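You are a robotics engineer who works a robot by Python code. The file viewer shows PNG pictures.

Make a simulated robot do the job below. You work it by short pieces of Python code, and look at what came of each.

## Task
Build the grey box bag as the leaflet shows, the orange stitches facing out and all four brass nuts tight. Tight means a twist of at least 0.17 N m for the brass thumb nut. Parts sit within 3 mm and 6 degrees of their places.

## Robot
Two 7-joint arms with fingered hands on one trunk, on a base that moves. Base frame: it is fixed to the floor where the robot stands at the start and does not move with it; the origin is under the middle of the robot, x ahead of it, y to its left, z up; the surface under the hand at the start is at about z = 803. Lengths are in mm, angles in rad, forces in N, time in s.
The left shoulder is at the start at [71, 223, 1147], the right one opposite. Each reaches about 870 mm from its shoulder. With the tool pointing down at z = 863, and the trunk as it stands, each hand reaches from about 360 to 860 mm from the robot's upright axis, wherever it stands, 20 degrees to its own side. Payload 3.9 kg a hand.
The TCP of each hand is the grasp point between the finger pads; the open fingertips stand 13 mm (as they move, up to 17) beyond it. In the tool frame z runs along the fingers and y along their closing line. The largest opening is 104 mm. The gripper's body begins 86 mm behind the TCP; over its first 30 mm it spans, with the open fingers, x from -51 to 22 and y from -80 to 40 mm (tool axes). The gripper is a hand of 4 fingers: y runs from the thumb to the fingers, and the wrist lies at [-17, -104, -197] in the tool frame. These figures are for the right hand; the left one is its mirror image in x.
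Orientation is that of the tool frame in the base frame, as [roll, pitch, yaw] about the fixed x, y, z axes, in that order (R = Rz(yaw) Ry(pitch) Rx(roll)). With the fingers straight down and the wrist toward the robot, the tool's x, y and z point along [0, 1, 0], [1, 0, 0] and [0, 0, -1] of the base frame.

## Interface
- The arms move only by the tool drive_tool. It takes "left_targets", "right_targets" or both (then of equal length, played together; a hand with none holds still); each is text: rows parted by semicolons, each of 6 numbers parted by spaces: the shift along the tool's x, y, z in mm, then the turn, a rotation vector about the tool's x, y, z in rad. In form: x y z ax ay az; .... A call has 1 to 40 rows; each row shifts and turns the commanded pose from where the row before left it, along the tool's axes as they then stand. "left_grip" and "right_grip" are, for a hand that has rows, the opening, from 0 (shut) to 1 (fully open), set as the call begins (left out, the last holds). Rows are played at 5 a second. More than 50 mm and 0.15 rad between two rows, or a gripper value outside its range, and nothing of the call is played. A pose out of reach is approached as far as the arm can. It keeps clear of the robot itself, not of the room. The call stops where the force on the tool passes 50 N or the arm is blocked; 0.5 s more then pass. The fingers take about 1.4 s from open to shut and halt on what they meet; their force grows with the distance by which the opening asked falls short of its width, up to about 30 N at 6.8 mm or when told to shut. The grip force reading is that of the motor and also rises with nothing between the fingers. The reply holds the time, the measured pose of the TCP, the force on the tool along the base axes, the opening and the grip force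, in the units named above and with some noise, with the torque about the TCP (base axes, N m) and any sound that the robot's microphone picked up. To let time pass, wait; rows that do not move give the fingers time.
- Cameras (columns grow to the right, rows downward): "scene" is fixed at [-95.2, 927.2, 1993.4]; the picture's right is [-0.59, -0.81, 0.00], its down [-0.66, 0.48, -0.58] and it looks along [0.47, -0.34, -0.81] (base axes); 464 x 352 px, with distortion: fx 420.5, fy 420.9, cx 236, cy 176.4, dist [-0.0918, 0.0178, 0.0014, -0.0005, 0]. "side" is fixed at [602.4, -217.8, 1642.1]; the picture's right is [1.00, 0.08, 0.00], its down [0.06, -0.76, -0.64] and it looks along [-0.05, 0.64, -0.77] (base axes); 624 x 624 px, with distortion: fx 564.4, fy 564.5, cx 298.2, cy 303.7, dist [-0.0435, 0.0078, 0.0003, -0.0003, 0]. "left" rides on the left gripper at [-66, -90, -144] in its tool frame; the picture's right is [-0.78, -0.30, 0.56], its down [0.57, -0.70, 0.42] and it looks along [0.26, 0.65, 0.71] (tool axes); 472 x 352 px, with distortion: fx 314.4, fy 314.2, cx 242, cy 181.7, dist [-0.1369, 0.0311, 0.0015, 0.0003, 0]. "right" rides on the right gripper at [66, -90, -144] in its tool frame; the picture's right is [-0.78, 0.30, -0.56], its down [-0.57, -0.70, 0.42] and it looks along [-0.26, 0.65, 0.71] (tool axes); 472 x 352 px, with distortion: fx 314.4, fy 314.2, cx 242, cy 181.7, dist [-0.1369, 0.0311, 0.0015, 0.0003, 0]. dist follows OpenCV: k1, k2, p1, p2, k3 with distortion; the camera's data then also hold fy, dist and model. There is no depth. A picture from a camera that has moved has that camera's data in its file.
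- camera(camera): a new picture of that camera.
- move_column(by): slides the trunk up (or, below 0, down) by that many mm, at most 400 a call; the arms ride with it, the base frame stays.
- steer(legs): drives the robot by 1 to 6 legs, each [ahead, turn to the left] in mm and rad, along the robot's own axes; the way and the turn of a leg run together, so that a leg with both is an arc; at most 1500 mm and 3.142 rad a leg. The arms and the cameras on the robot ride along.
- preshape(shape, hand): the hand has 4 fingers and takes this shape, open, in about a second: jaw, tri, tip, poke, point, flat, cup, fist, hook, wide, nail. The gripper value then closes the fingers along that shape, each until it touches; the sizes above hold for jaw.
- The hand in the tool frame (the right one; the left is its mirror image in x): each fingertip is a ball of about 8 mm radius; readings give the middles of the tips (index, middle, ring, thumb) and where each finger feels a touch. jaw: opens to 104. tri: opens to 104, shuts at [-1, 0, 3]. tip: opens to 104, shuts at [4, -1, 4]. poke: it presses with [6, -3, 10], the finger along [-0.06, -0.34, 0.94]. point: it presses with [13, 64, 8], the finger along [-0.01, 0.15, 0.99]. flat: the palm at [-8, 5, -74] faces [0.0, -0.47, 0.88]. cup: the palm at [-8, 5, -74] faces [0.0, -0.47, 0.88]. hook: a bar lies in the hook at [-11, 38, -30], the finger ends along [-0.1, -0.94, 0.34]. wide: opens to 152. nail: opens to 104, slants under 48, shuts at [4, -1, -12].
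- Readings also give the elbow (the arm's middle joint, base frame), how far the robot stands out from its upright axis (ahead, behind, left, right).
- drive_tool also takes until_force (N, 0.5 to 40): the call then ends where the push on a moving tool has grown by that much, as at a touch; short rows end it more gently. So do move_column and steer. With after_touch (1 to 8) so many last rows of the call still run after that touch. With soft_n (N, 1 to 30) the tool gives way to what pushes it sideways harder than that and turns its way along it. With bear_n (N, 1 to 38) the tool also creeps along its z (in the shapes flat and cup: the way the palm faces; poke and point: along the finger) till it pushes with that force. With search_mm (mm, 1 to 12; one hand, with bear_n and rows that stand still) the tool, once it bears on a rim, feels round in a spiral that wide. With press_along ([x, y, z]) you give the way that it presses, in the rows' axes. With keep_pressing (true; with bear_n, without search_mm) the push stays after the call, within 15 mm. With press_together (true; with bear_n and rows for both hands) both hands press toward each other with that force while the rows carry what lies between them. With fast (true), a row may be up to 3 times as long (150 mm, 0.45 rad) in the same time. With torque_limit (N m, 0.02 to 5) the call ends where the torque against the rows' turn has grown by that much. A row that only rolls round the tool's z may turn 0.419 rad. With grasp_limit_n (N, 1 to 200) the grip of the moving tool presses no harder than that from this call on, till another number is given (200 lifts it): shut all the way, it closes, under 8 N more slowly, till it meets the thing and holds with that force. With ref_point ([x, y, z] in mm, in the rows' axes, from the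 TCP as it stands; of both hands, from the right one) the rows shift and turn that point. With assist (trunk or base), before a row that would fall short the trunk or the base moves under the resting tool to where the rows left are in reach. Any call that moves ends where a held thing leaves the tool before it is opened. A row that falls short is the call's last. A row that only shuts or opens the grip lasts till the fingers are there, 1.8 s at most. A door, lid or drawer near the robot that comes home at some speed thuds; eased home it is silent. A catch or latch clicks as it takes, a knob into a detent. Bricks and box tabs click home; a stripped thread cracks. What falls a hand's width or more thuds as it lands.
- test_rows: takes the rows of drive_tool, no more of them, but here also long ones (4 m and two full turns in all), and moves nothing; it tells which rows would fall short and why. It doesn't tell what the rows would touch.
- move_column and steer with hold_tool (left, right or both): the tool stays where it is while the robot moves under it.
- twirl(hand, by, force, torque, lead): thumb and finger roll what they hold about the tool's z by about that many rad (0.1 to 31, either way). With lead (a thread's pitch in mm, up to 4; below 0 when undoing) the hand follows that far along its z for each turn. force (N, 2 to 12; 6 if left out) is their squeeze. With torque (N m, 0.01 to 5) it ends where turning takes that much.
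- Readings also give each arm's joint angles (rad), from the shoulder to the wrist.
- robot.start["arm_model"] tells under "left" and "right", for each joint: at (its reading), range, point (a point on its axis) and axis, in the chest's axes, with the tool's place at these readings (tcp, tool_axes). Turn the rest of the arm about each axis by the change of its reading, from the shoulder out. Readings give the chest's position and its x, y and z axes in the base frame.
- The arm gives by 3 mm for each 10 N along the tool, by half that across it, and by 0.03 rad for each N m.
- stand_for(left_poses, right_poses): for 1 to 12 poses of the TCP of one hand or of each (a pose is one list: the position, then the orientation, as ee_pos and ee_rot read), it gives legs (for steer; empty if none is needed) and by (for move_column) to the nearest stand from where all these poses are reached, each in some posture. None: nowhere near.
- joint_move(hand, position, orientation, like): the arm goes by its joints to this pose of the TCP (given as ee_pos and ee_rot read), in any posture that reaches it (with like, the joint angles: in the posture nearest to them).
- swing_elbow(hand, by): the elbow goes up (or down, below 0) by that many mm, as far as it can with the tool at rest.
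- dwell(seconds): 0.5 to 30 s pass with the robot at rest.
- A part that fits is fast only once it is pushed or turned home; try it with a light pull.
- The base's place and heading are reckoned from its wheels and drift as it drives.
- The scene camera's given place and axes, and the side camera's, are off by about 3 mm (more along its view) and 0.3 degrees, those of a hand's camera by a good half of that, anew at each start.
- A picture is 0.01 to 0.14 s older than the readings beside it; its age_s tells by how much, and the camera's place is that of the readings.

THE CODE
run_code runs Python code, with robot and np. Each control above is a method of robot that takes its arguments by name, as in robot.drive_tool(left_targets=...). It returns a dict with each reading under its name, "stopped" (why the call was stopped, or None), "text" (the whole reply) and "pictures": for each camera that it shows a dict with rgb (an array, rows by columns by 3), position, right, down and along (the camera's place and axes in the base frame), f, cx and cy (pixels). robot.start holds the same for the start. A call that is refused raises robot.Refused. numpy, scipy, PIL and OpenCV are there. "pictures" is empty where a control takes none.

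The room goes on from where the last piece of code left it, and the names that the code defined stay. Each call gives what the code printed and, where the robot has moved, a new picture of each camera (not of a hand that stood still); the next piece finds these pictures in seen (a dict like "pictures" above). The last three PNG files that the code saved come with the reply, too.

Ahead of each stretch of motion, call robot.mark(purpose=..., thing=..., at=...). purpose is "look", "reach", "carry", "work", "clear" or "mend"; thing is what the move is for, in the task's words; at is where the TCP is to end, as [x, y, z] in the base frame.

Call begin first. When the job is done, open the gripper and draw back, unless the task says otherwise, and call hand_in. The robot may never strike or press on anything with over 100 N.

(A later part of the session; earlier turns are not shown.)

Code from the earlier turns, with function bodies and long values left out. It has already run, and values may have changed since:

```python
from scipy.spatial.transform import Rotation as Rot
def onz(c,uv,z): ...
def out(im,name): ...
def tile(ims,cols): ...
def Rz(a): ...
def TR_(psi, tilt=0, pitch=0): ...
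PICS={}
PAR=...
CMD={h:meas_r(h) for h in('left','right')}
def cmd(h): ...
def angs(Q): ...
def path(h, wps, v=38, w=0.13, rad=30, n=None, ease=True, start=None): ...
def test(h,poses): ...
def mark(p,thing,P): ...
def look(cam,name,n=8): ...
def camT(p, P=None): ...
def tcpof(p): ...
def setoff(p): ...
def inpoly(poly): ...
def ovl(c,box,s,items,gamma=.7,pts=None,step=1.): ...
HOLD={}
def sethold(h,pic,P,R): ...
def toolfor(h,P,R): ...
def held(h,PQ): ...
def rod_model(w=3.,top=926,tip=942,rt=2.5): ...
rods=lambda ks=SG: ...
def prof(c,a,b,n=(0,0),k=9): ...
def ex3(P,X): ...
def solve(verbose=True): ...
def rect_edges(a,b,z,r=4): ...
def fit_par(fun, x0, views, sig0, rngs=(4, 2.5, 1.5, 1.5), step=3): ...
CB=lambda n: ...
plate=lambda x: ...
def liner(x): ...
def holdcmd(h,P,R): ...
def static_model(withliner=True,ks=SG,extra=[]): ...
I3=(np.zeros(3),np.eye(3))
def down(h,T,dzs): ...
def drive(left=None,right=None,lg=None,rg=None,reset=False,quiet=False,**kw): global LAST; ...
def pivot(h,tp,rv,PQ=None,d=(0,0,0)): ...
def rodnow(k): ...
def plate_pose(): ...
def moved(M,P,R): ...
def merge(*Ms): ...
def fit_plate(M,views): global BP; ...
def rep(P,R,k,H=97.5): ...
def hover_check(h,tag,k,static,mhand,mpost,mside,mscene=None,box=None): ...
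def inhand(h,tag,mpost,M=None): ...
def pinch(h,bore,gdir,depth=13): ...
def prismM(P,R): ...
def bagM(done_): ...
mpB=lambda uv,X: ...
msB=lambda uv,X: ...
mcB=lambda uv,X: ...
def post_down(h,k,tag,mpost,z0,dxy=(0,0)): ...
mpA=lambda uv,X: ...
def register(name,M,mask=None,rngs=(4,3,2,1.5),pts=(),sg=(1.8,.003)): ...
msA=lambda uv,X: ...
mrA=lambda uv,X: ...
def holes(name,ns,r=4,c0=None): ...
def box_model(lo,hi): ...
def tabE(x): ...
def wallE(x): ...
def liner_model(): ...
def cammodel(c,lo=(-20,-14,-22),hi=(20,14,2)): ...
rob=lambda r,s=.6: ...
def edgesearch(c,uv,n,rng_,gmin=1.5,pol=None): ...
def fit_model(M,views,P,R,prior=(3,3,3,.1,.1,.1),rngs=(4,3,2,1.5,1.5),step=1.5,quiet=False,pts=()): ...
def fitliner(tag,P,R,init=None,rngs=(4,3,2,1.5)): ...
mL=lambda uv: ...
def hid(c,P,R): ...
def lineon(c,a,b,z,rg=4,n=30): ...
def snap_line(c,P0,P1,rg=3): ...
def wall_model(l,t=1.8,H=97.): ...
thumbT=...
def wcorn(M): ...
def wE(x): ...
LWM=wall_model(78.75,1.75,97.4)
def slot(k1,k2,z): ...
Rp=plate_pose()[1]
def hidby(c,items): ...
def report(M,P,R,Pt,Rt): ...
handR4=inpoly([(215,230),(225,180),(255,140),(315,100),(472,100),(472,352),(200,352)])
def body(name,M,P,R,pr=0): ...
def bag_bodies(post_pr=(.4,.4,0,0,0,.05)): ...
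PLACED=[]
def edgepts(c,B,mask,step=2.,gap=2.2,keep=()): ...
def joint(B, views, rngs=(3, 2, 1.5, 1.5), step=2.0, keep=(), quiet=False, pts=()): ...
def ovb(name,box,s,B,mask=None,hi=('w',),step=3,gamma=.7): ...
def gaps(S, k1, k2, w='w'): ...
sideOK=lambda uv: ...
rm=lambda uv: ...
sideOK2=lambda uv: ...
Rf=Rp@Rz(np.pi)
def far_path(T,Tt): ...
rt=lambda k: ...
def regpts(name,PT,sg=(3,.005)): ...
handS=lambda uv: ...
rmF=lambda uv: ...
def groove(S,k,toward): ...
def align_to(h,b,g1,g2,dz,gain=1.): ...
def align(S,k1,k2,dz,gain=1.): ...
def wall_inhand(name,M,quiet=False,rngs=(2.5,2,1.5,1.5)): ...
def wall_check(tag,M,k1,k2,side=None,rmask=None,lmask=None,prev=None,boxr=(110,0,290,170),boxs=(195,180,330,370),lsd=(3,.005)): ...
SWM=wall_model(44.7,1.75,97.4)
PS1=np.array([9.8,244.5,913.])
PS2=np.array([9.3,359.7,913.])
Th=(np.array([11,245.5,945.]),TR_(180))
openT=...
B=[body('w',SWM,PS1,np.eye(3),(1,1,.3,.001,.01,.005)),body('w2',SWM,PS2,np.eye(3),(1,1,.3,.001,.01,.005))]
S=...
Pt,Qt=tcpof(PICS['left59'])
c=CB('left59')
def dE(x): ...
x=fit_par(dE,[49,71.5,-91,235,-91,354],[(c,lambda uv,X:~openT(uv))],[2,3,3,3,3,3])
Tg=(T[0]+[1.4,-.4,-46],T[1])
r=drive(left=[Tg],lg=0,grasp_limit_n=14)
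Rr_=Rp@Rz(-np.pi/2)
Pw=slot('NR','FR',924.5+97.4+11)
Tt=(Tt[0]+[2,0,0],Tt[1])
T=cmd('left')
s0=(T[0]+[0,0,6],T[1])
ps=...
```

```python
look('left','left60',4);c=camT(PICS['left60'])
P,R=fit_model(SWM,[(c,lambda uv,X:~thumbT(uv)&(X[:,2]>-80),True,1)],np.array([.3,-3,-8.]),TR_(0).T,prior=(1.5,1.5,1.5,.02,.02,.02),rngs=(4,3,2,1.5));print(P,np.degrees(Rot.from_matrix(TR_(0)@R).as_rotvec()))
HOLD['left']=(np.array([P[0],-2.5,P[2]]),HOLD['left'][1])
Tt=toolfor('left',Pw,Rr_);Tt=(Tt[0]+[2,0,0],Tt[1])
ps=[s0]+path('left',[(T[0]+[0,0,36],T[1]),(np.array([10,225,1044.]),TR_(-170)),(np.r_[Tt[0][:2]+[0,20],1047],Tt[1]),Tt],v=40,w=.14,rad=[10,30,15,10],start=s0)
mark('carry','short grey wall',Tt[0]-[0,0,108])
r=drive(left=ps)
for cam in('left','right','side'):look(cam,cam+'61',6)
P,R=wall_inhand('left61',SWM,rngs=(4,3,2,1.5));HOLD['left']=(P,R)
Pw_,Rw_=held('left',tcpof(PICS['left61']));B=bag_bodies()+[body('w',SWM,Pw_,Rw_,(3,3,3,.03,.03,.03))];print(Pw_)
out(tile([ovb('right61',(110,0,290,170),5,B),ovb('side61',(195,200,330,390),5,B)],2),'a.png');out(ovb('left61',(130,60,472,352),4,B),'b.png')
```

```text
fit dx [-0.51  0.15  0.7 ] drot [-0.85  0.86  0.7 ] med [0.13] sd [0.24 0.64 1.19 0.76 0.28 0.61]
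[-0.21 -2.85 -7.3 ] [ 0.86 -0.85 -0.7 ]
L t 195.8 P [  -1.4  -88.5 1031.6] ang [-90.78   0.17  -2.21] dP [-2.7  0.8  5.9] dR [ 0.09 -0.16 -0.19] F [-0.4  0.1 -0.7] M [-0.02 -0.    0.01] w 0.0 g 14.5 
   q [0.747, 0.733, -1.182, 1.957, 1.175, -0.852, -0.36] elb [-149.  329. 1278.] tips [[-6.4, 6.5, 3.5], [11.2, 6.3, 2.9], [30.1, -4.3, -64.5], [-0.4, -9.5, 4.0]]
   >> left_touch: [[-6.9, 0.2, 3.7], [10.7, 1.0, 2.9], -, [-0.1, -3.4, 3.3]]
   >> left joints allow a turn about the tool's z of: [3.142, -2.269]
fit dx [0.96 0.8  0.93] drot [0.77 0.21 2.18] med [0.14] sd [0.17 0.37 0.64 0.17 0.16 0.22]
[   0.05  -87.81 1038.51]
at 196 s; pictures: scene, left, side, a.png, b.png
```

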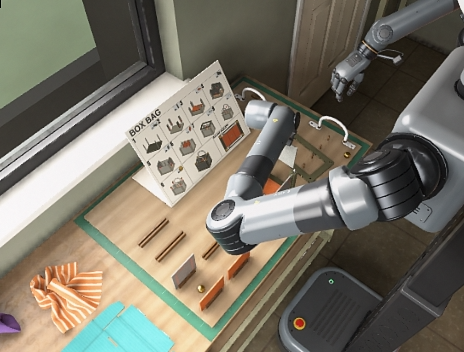

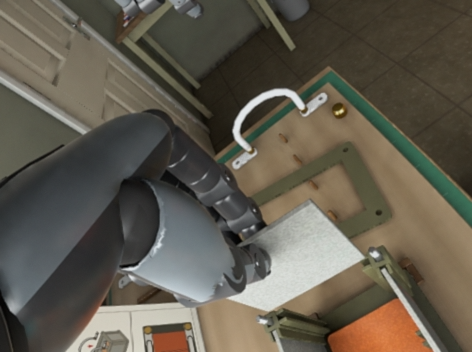

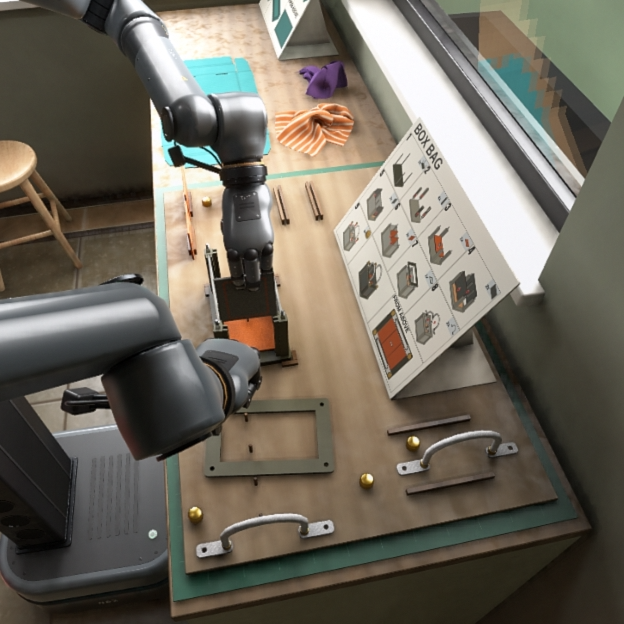

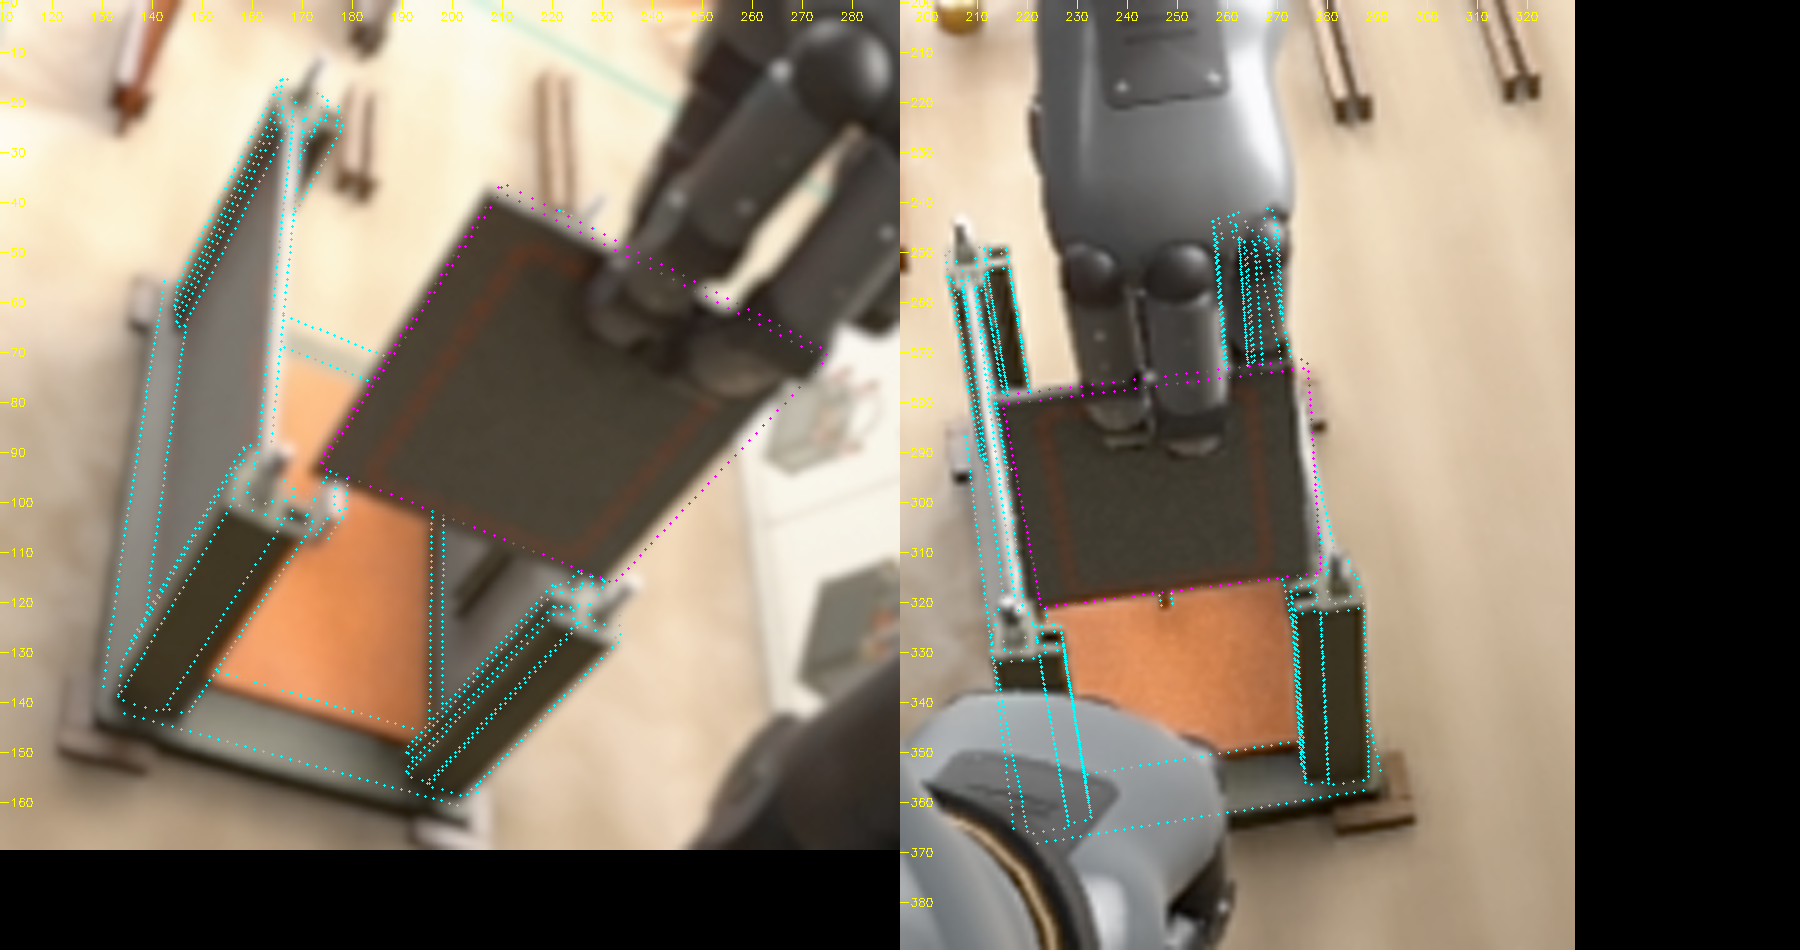

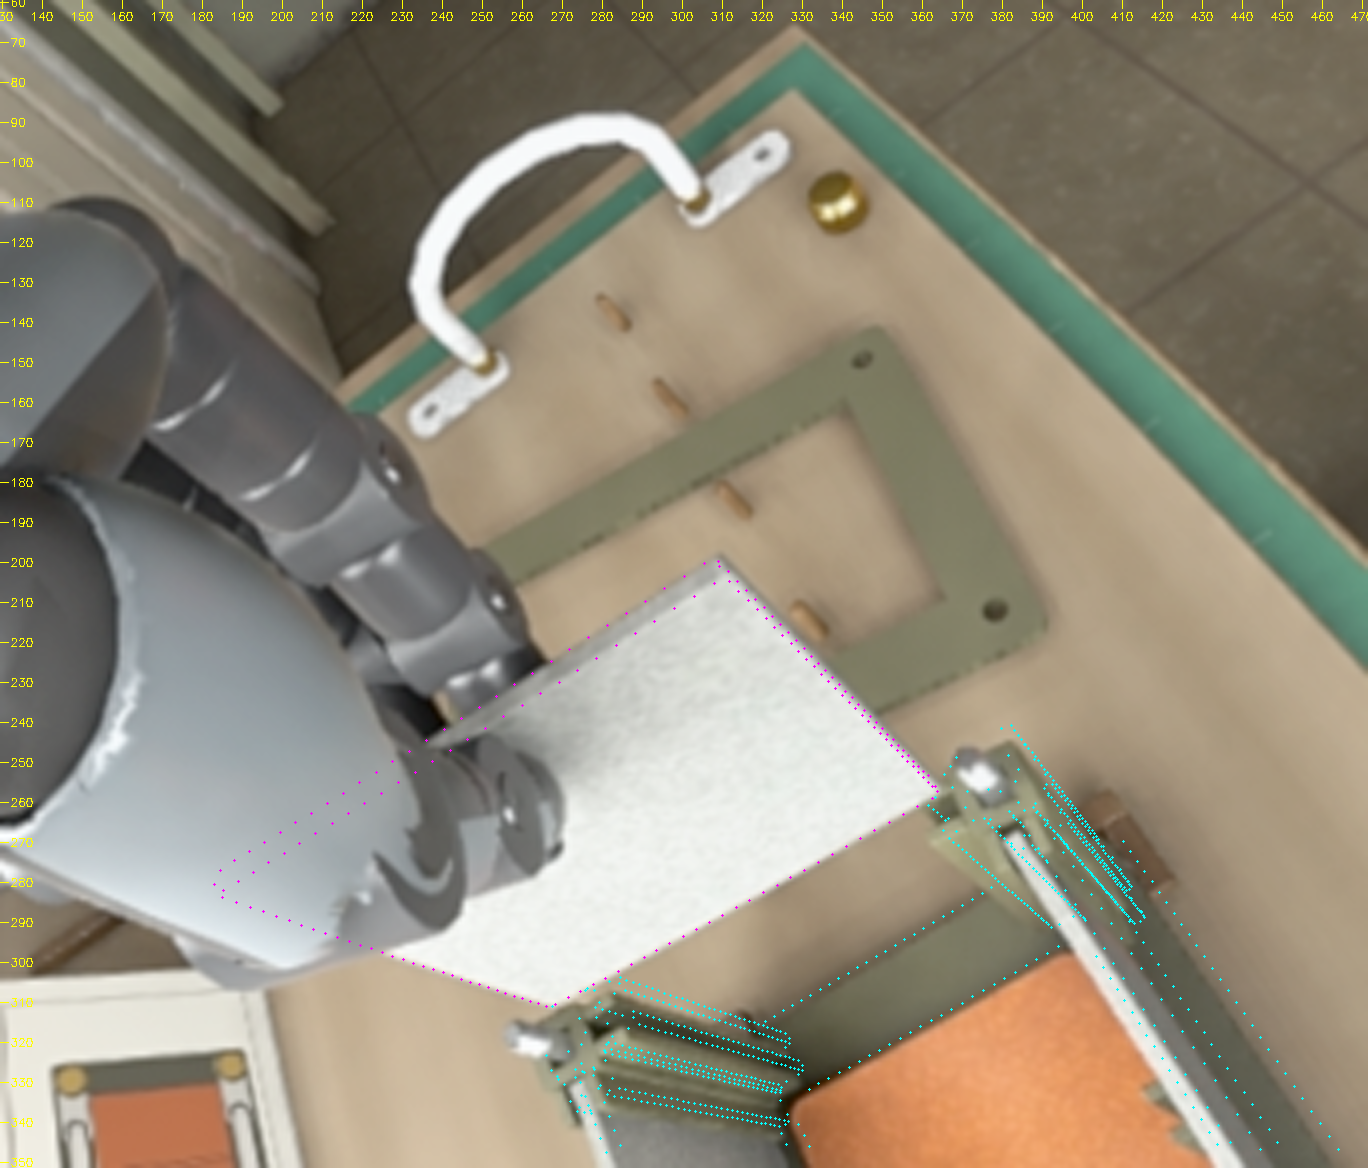

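```python
CMD['left']=(CMD['left'][0]+[0,0,5.0],CMD['left'][1])
SWM=wall_model(43.75,1.75,97.4)
P,R=wall_inhand('left61',SWM);HOLD['left']=(P,R)
regpts('left61',[(rt('NR'),np.array([372,249.5])),(rt('FR'),np.array([258.5,318.]))],sg=(3,.002))
Pw_,Rw_=held('left',tcpof(PICS['left61']));B=bag_bodies()+[body('w',SWM,Pw_,Rw_,(3,3,3,.03,.03,.03))];print(Pw_)
rmR=lambda uv:~handR4(uv)&~inpoly([(225,70),(228,45),(245,0),(300,0),(300,70),(270,80),(250,82)])(uv)
smR=lambda uv:~inpoly([(220,200),(278,200),(274,268),(260,293),(230,290)])(uv)&~inpoly([(190,340),(225,335),(262,348),(262,420),(190,420)])(uv)
PAR['n:right61']=np.array([1,.3,-.5,.001,.003,.004])
S=joint(B,[('left61',lambda uv:~thumbT(uv),1,(4,.005)),('right61',rmR,.8,(2,.005)),('side61',smR,1.2,(.3,.0003))],keep=('w',),rngs=(3,2.5,2,1.5,1.5));g=gaps(S,'NR','FR')
out(tile([ovb('right61',(110,0,290,170),5,S),ovb('side61',(195,200,330,390),5,S)],2),'a.png');out(ovb('left61',(200,180,472,352),6,S),'b.png')
```

```text
fit dx [-1.19 -1.39 -0.64] drot [-0.64  0.33 -0.73] med [0.12] sd [0.16 0.34 0.63 0.14 0.15 0.22]
regpts [-1.29 -2.77  0.52 -0.02  0.02  0.03] [-0.16 -0.3   0.18  0.28]
[  -3.12  -88.7  1039.6 ]
   FL [-0. -0.  0.  0.  0.  0.]
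   FR [-0.53  0.28  0.    0.    0.   -2.11]
   NL [-0.    0.06  0.    0.    0.    0.18]
   NR [-0.33  0.53  0.    0.    0.   -3.62]
   w [-0.43  0.38  0.16  0.32  0.   -0.26]
   left61 [-0.11 -2.24 -1.   -0.1   0.36 -0.01] med 0.42 [('w', 194, 0.23)]
   right61 [ 0.92  0.8   0.99  0.2  -0.07  0.24] med 0.38 [('w', 204, 0.26)]
   side61 [-0.16  0.08  0.04  0.    0.01  0.01] med 0.29 [('w', 159, 0.38)]
   NR corner minus groove middle (u,v,z) [-0.62  0.43 17.19]  end gap 1.26
   FR corner minus groove middle (u,v,z) [-0.52 -3.2  18.55]  end gap 2.32
   wall rot [  0.93   0.42 -91.68]
at 196 s; pictures: a.png, b.png
```

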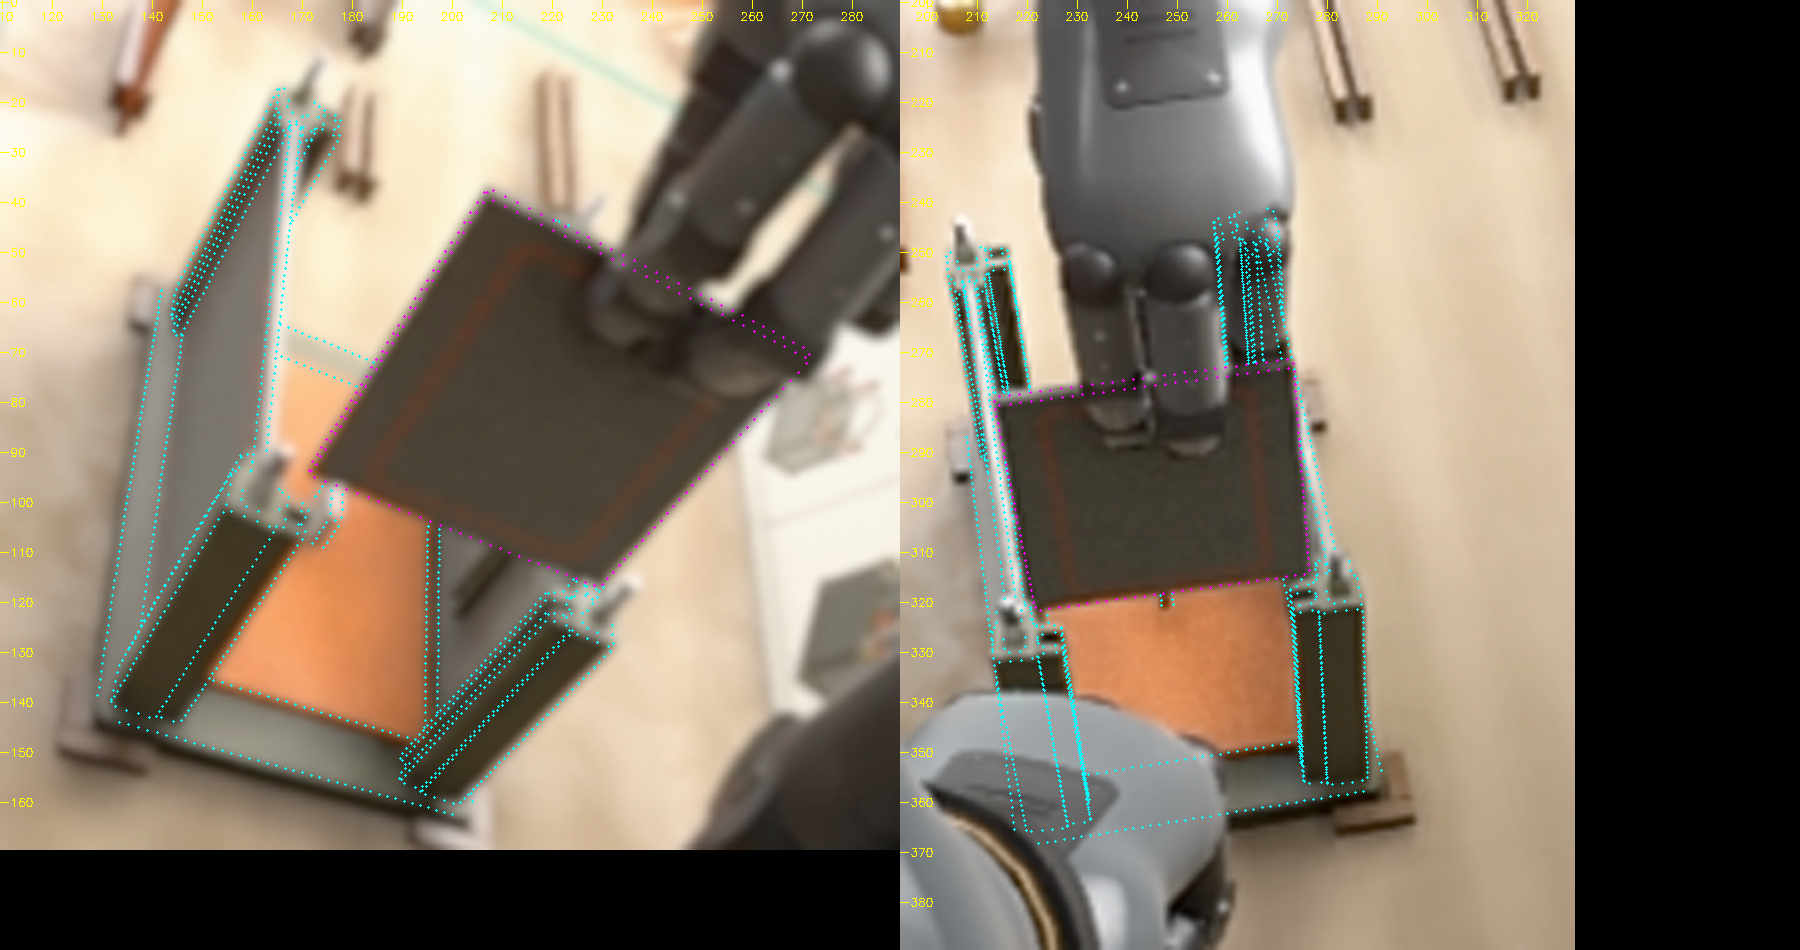

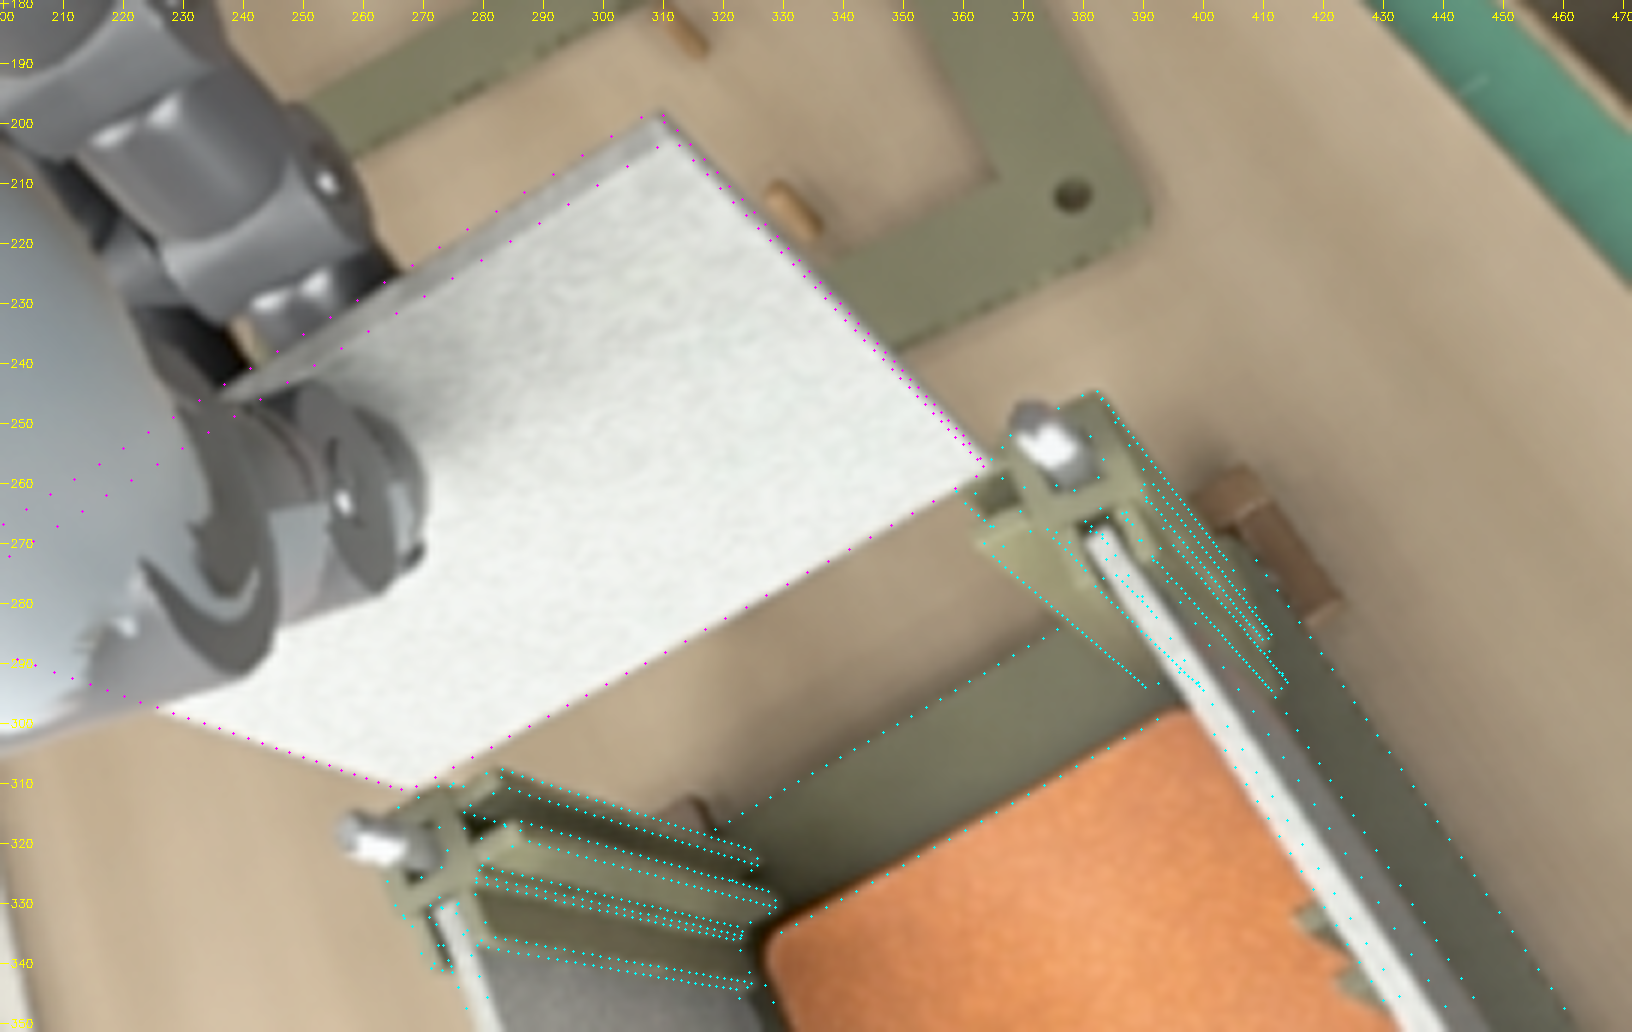

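```python
T1=align(S,'NR','FR',4.5)
r=drive(left=path('left',[T1],v=7,n=3))
rmR=lambda uv:~handR4(uv)&~inpoly([(220,80),(222,50),(240,0),(300,0),(300,80),(265,92),(245,90)])(uv)
smR=lambda uv:~inpoly([(220,200),(278,200),(274,274),(260,300),(230,297)])(uv)&~inpoly([(190,340),(225,335),(262,348),(262,420),(190,420)])(uv)
S,g=wall_check('62',SWM,'NR','FR',side=smR,rmask=rmR,prev='61',boxs=(195,200,330,390))
out(ovb('left62',(200,180,472,352),6,S),'b.png')
```

```text
shift [  0.57   1.38 -13.37] turn [-0.42  0.93  2.49]
L t 196.8 P [   2.8  -86.7 1017.1] ang [-88.1   -0.8   -2.61] dP [-0.6  0.6 -0.3] dR [ 0.1  -0.12 -0.04] F [ 0.7 -1.  -0.8] M [-0.01 -0.03 -0.02] w 0.0 g 13.8 
   q [0.721, 0.723, -1.185, 1.923, 1.155, -0.826, -0.337] elb [-154.  330. 1270.] tips [[-6.4, 6.5, 3.5], [11.2, 6.3, 2.9], [30.1, -4.3, -64.5], [-0.4, -9.5, 4.0]]
   >> left_touch: [[-6.5, 0.3, 4.6], [11.1, 1.5, 2.9], -, [-0.1, -3.1, 2.4]]
   >> left joints allow a turn about the tool's z of: [3.142, -2.269]
in hand change [-0.12 -0.4  -0.56] [-0.13  0.02  0.18]
   FL [-0.    0.    0.    0.    0.   -0.02]
   FR [-0.58  0.5   0.    0.    0.   -2.43]
   NL [-0.09  0.05  0.    0.    0.    0.17]
   NR [-0.54  0.31  0.    0.    0.   -0.89]
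   w [-0.46 -0.96  1.46  0.75 -0.58  0.1 ]
   left62 [-4.3  -1.88  0.99 -0.09 -0.34  0.16] med 0.36 [('w', 173, 0.21)]
   right62 [ 1.03  0.89  1.04  0.22 -0.07  0.26] med 0.38 [('w', 192, 0.23)]
   side62 [-0.24  0.04  0.05  0.    0.01  0.01] med 0.3 [('w', 152, 0.35)]
   NR corner minus groove middle (u,v,z) [0.52 0.72 3.89]  end gap 2.41
   FR corner minus groove middle (u,v,z) [0.49 1.4  3.79]  end gap 1.47
   wall rot [ -0.07   0.44 -88.74]
at 197 s; pictures: scene, left, side, a.png, b.png
```

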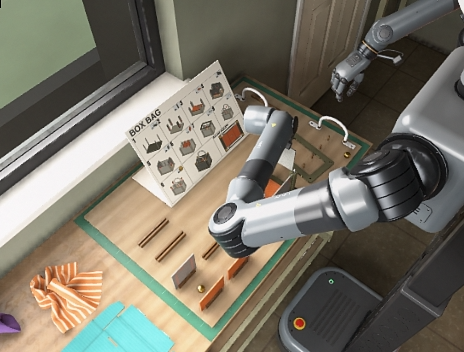

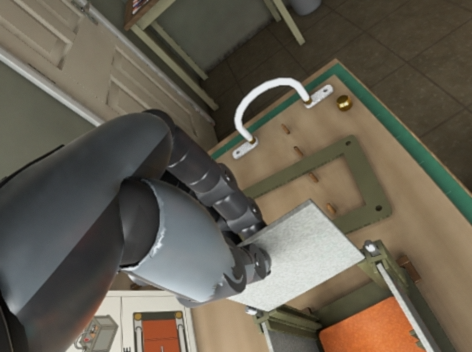

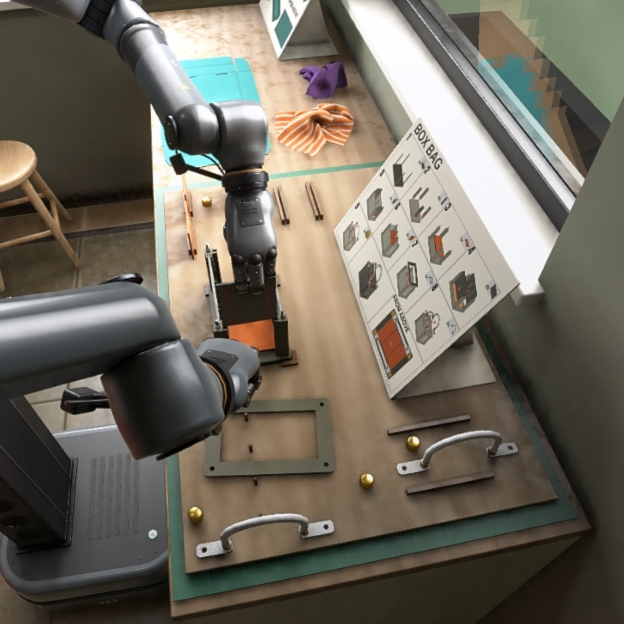

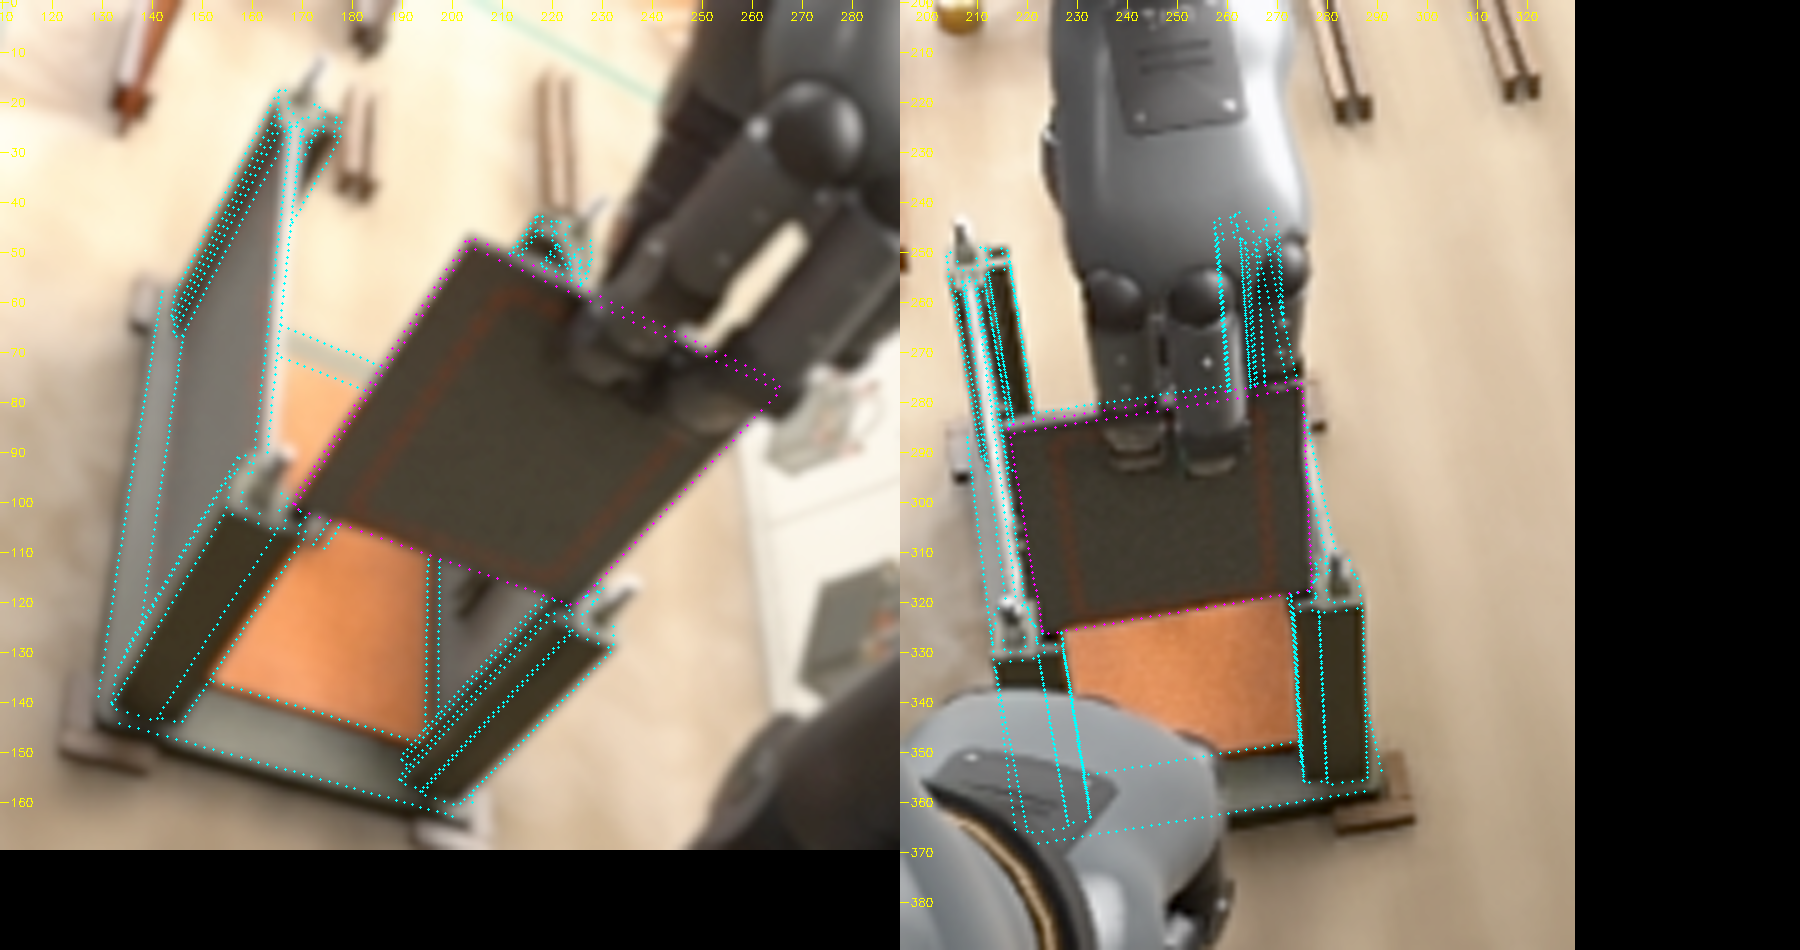

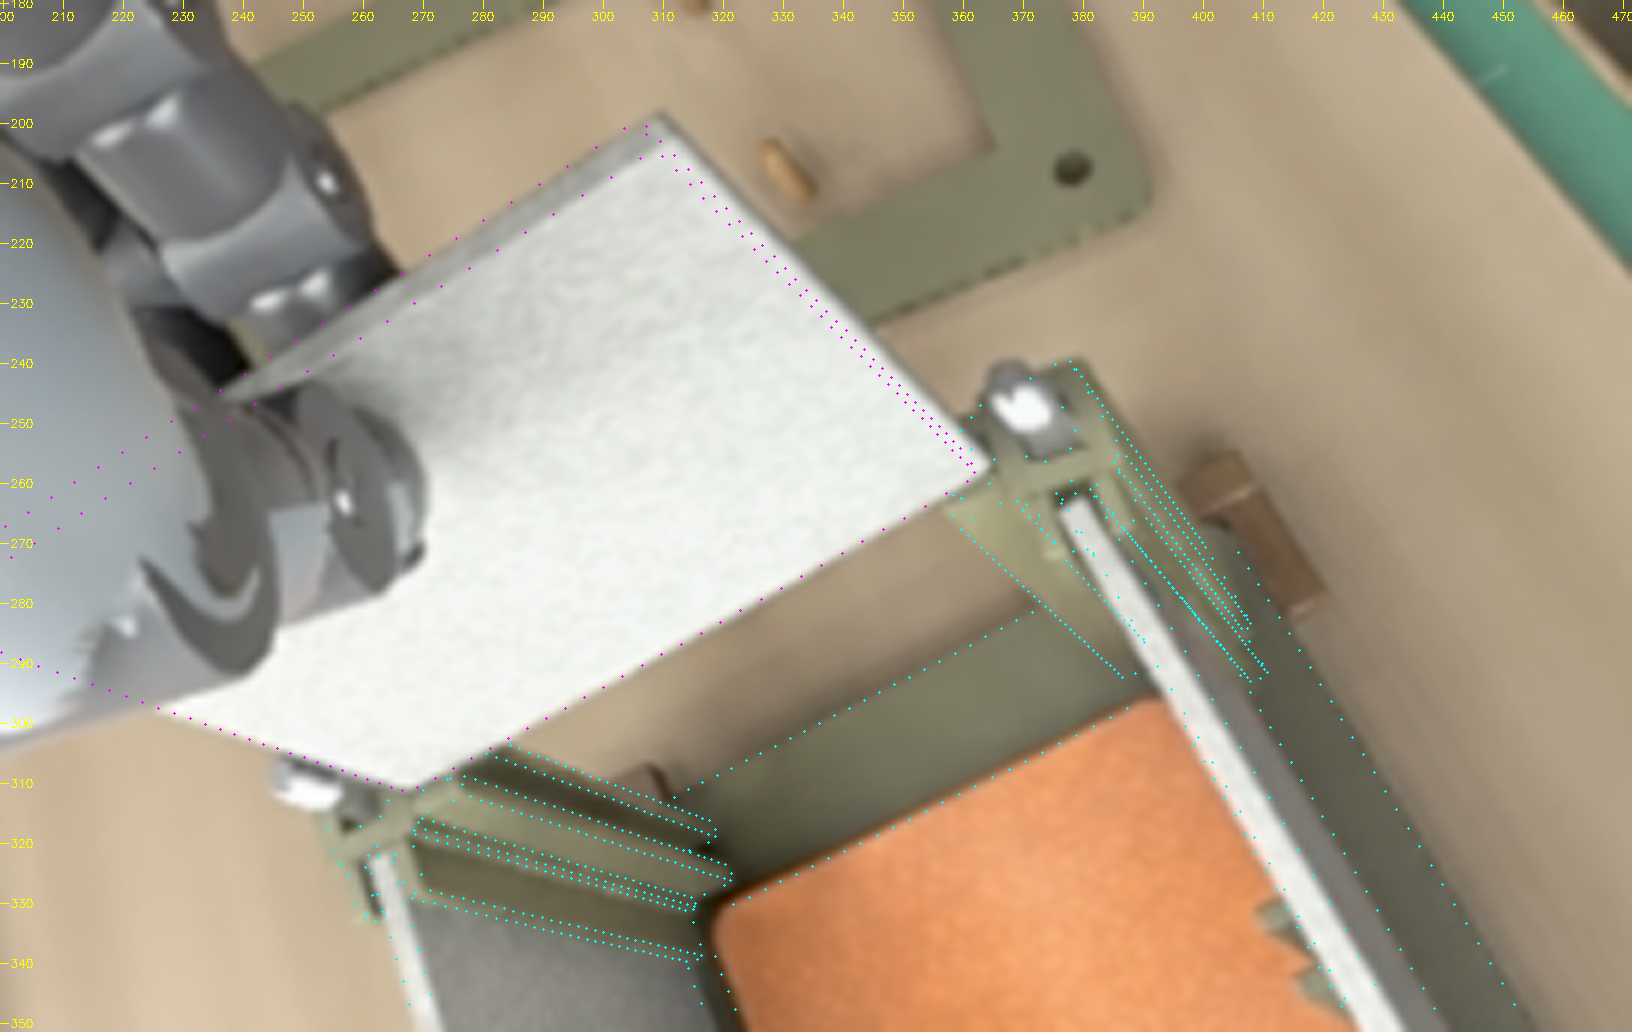

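```python
T1=align(S,'NR','FR',3.8,gain=.9);T1=(T1[0]+[.4,0,0],T1[1])
r=drive(left=down('left',T1,[.3,1.8,3.3,4.8,6.3,8.5,11]),until_force=2)
S,g=wall_check('63',SWM,'NR','FR',side=smR,rmask=rmR,prev='62',boxs=(195,200,330,390))
out(ovb('left63',(200,180,472,352),6,S),'b.png')
```

```text
shift [-0.5  -1.06 -0.04] turn [-0.44 -0.08 -0.47]
L t 198.3 P [   1.9  -87.3 1015.3] ang [-88.61  -0.69  -3.01] dP [-1.3  0.3  0. ] dR [ 0.09 -0.17 -0.12] F [-0.4  0.9  0.4] M [ 0.01 -0.01 -0.01] w 0.0 g 13.6 
   q [0.717, 0.723, -1.187, 1.92, 1.161, -0.817, -0.356] elb [-156.  327. 1265.] tips [[-6.4, 6.5, 3.5], [11.2, 6.3, 2.9], [30.1, -4.3, -64.5], [-0.4, -9.5, 4.0]]
   >> left_touch: [[-7.0, -0.1, 4.1], [10.6, 1.2, 2.8], -, [-0.7, -3.0, 3.1]]
   >> left joints allow a turn about the tool's z of: [3.142, -2.269]
   >> stopped in row 5 (left hand): the force on the tool changed by as much as was asked; the commanded pose now lies on the row's line, as far along as the tool got
in hand change [ 0.21 -0.19 -0.39] [ 0.1  -0.87  0.24]
   FL [-0.    0.    0.    0.    0.   -0.02]
   FR [-0.51  0.57  0.    0.    0.   -1.34]
   NL [-0.04  0.05  0.    0.    0.    0.2 ]
   NR [-0.38  0.4   0.    0.    0.   -1.42]
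   w [ 0.91 -2.41 -1.78  0.84  0.23  0.05]
   left63 [-3.14 -2.72  0.18 -0.04 -0.11  0.09] med 0.45 [('w', 164, 0.24)]
   right63 [ 1.04  0.96  0.93  0.21 -0.09  0.28] med 0.39 [('w', 195, 0.31)]
   side63 [-0.21  0.06  0.08  0.01  0.01  0.01] med 0.3 [('w', 187, 0.59)]
   NR corner minus groove middle (u,v,z) [-0.52  0.46  2.39]  end gap 1.37
   FR corner minus groove middle (u,v,z) [-0.43  0.19  1.31]  end gap 2.34
   wall rot [ -0.74   0.04 -89.49]
at 198 s; pictures: scene, side, a.png, b.png
```

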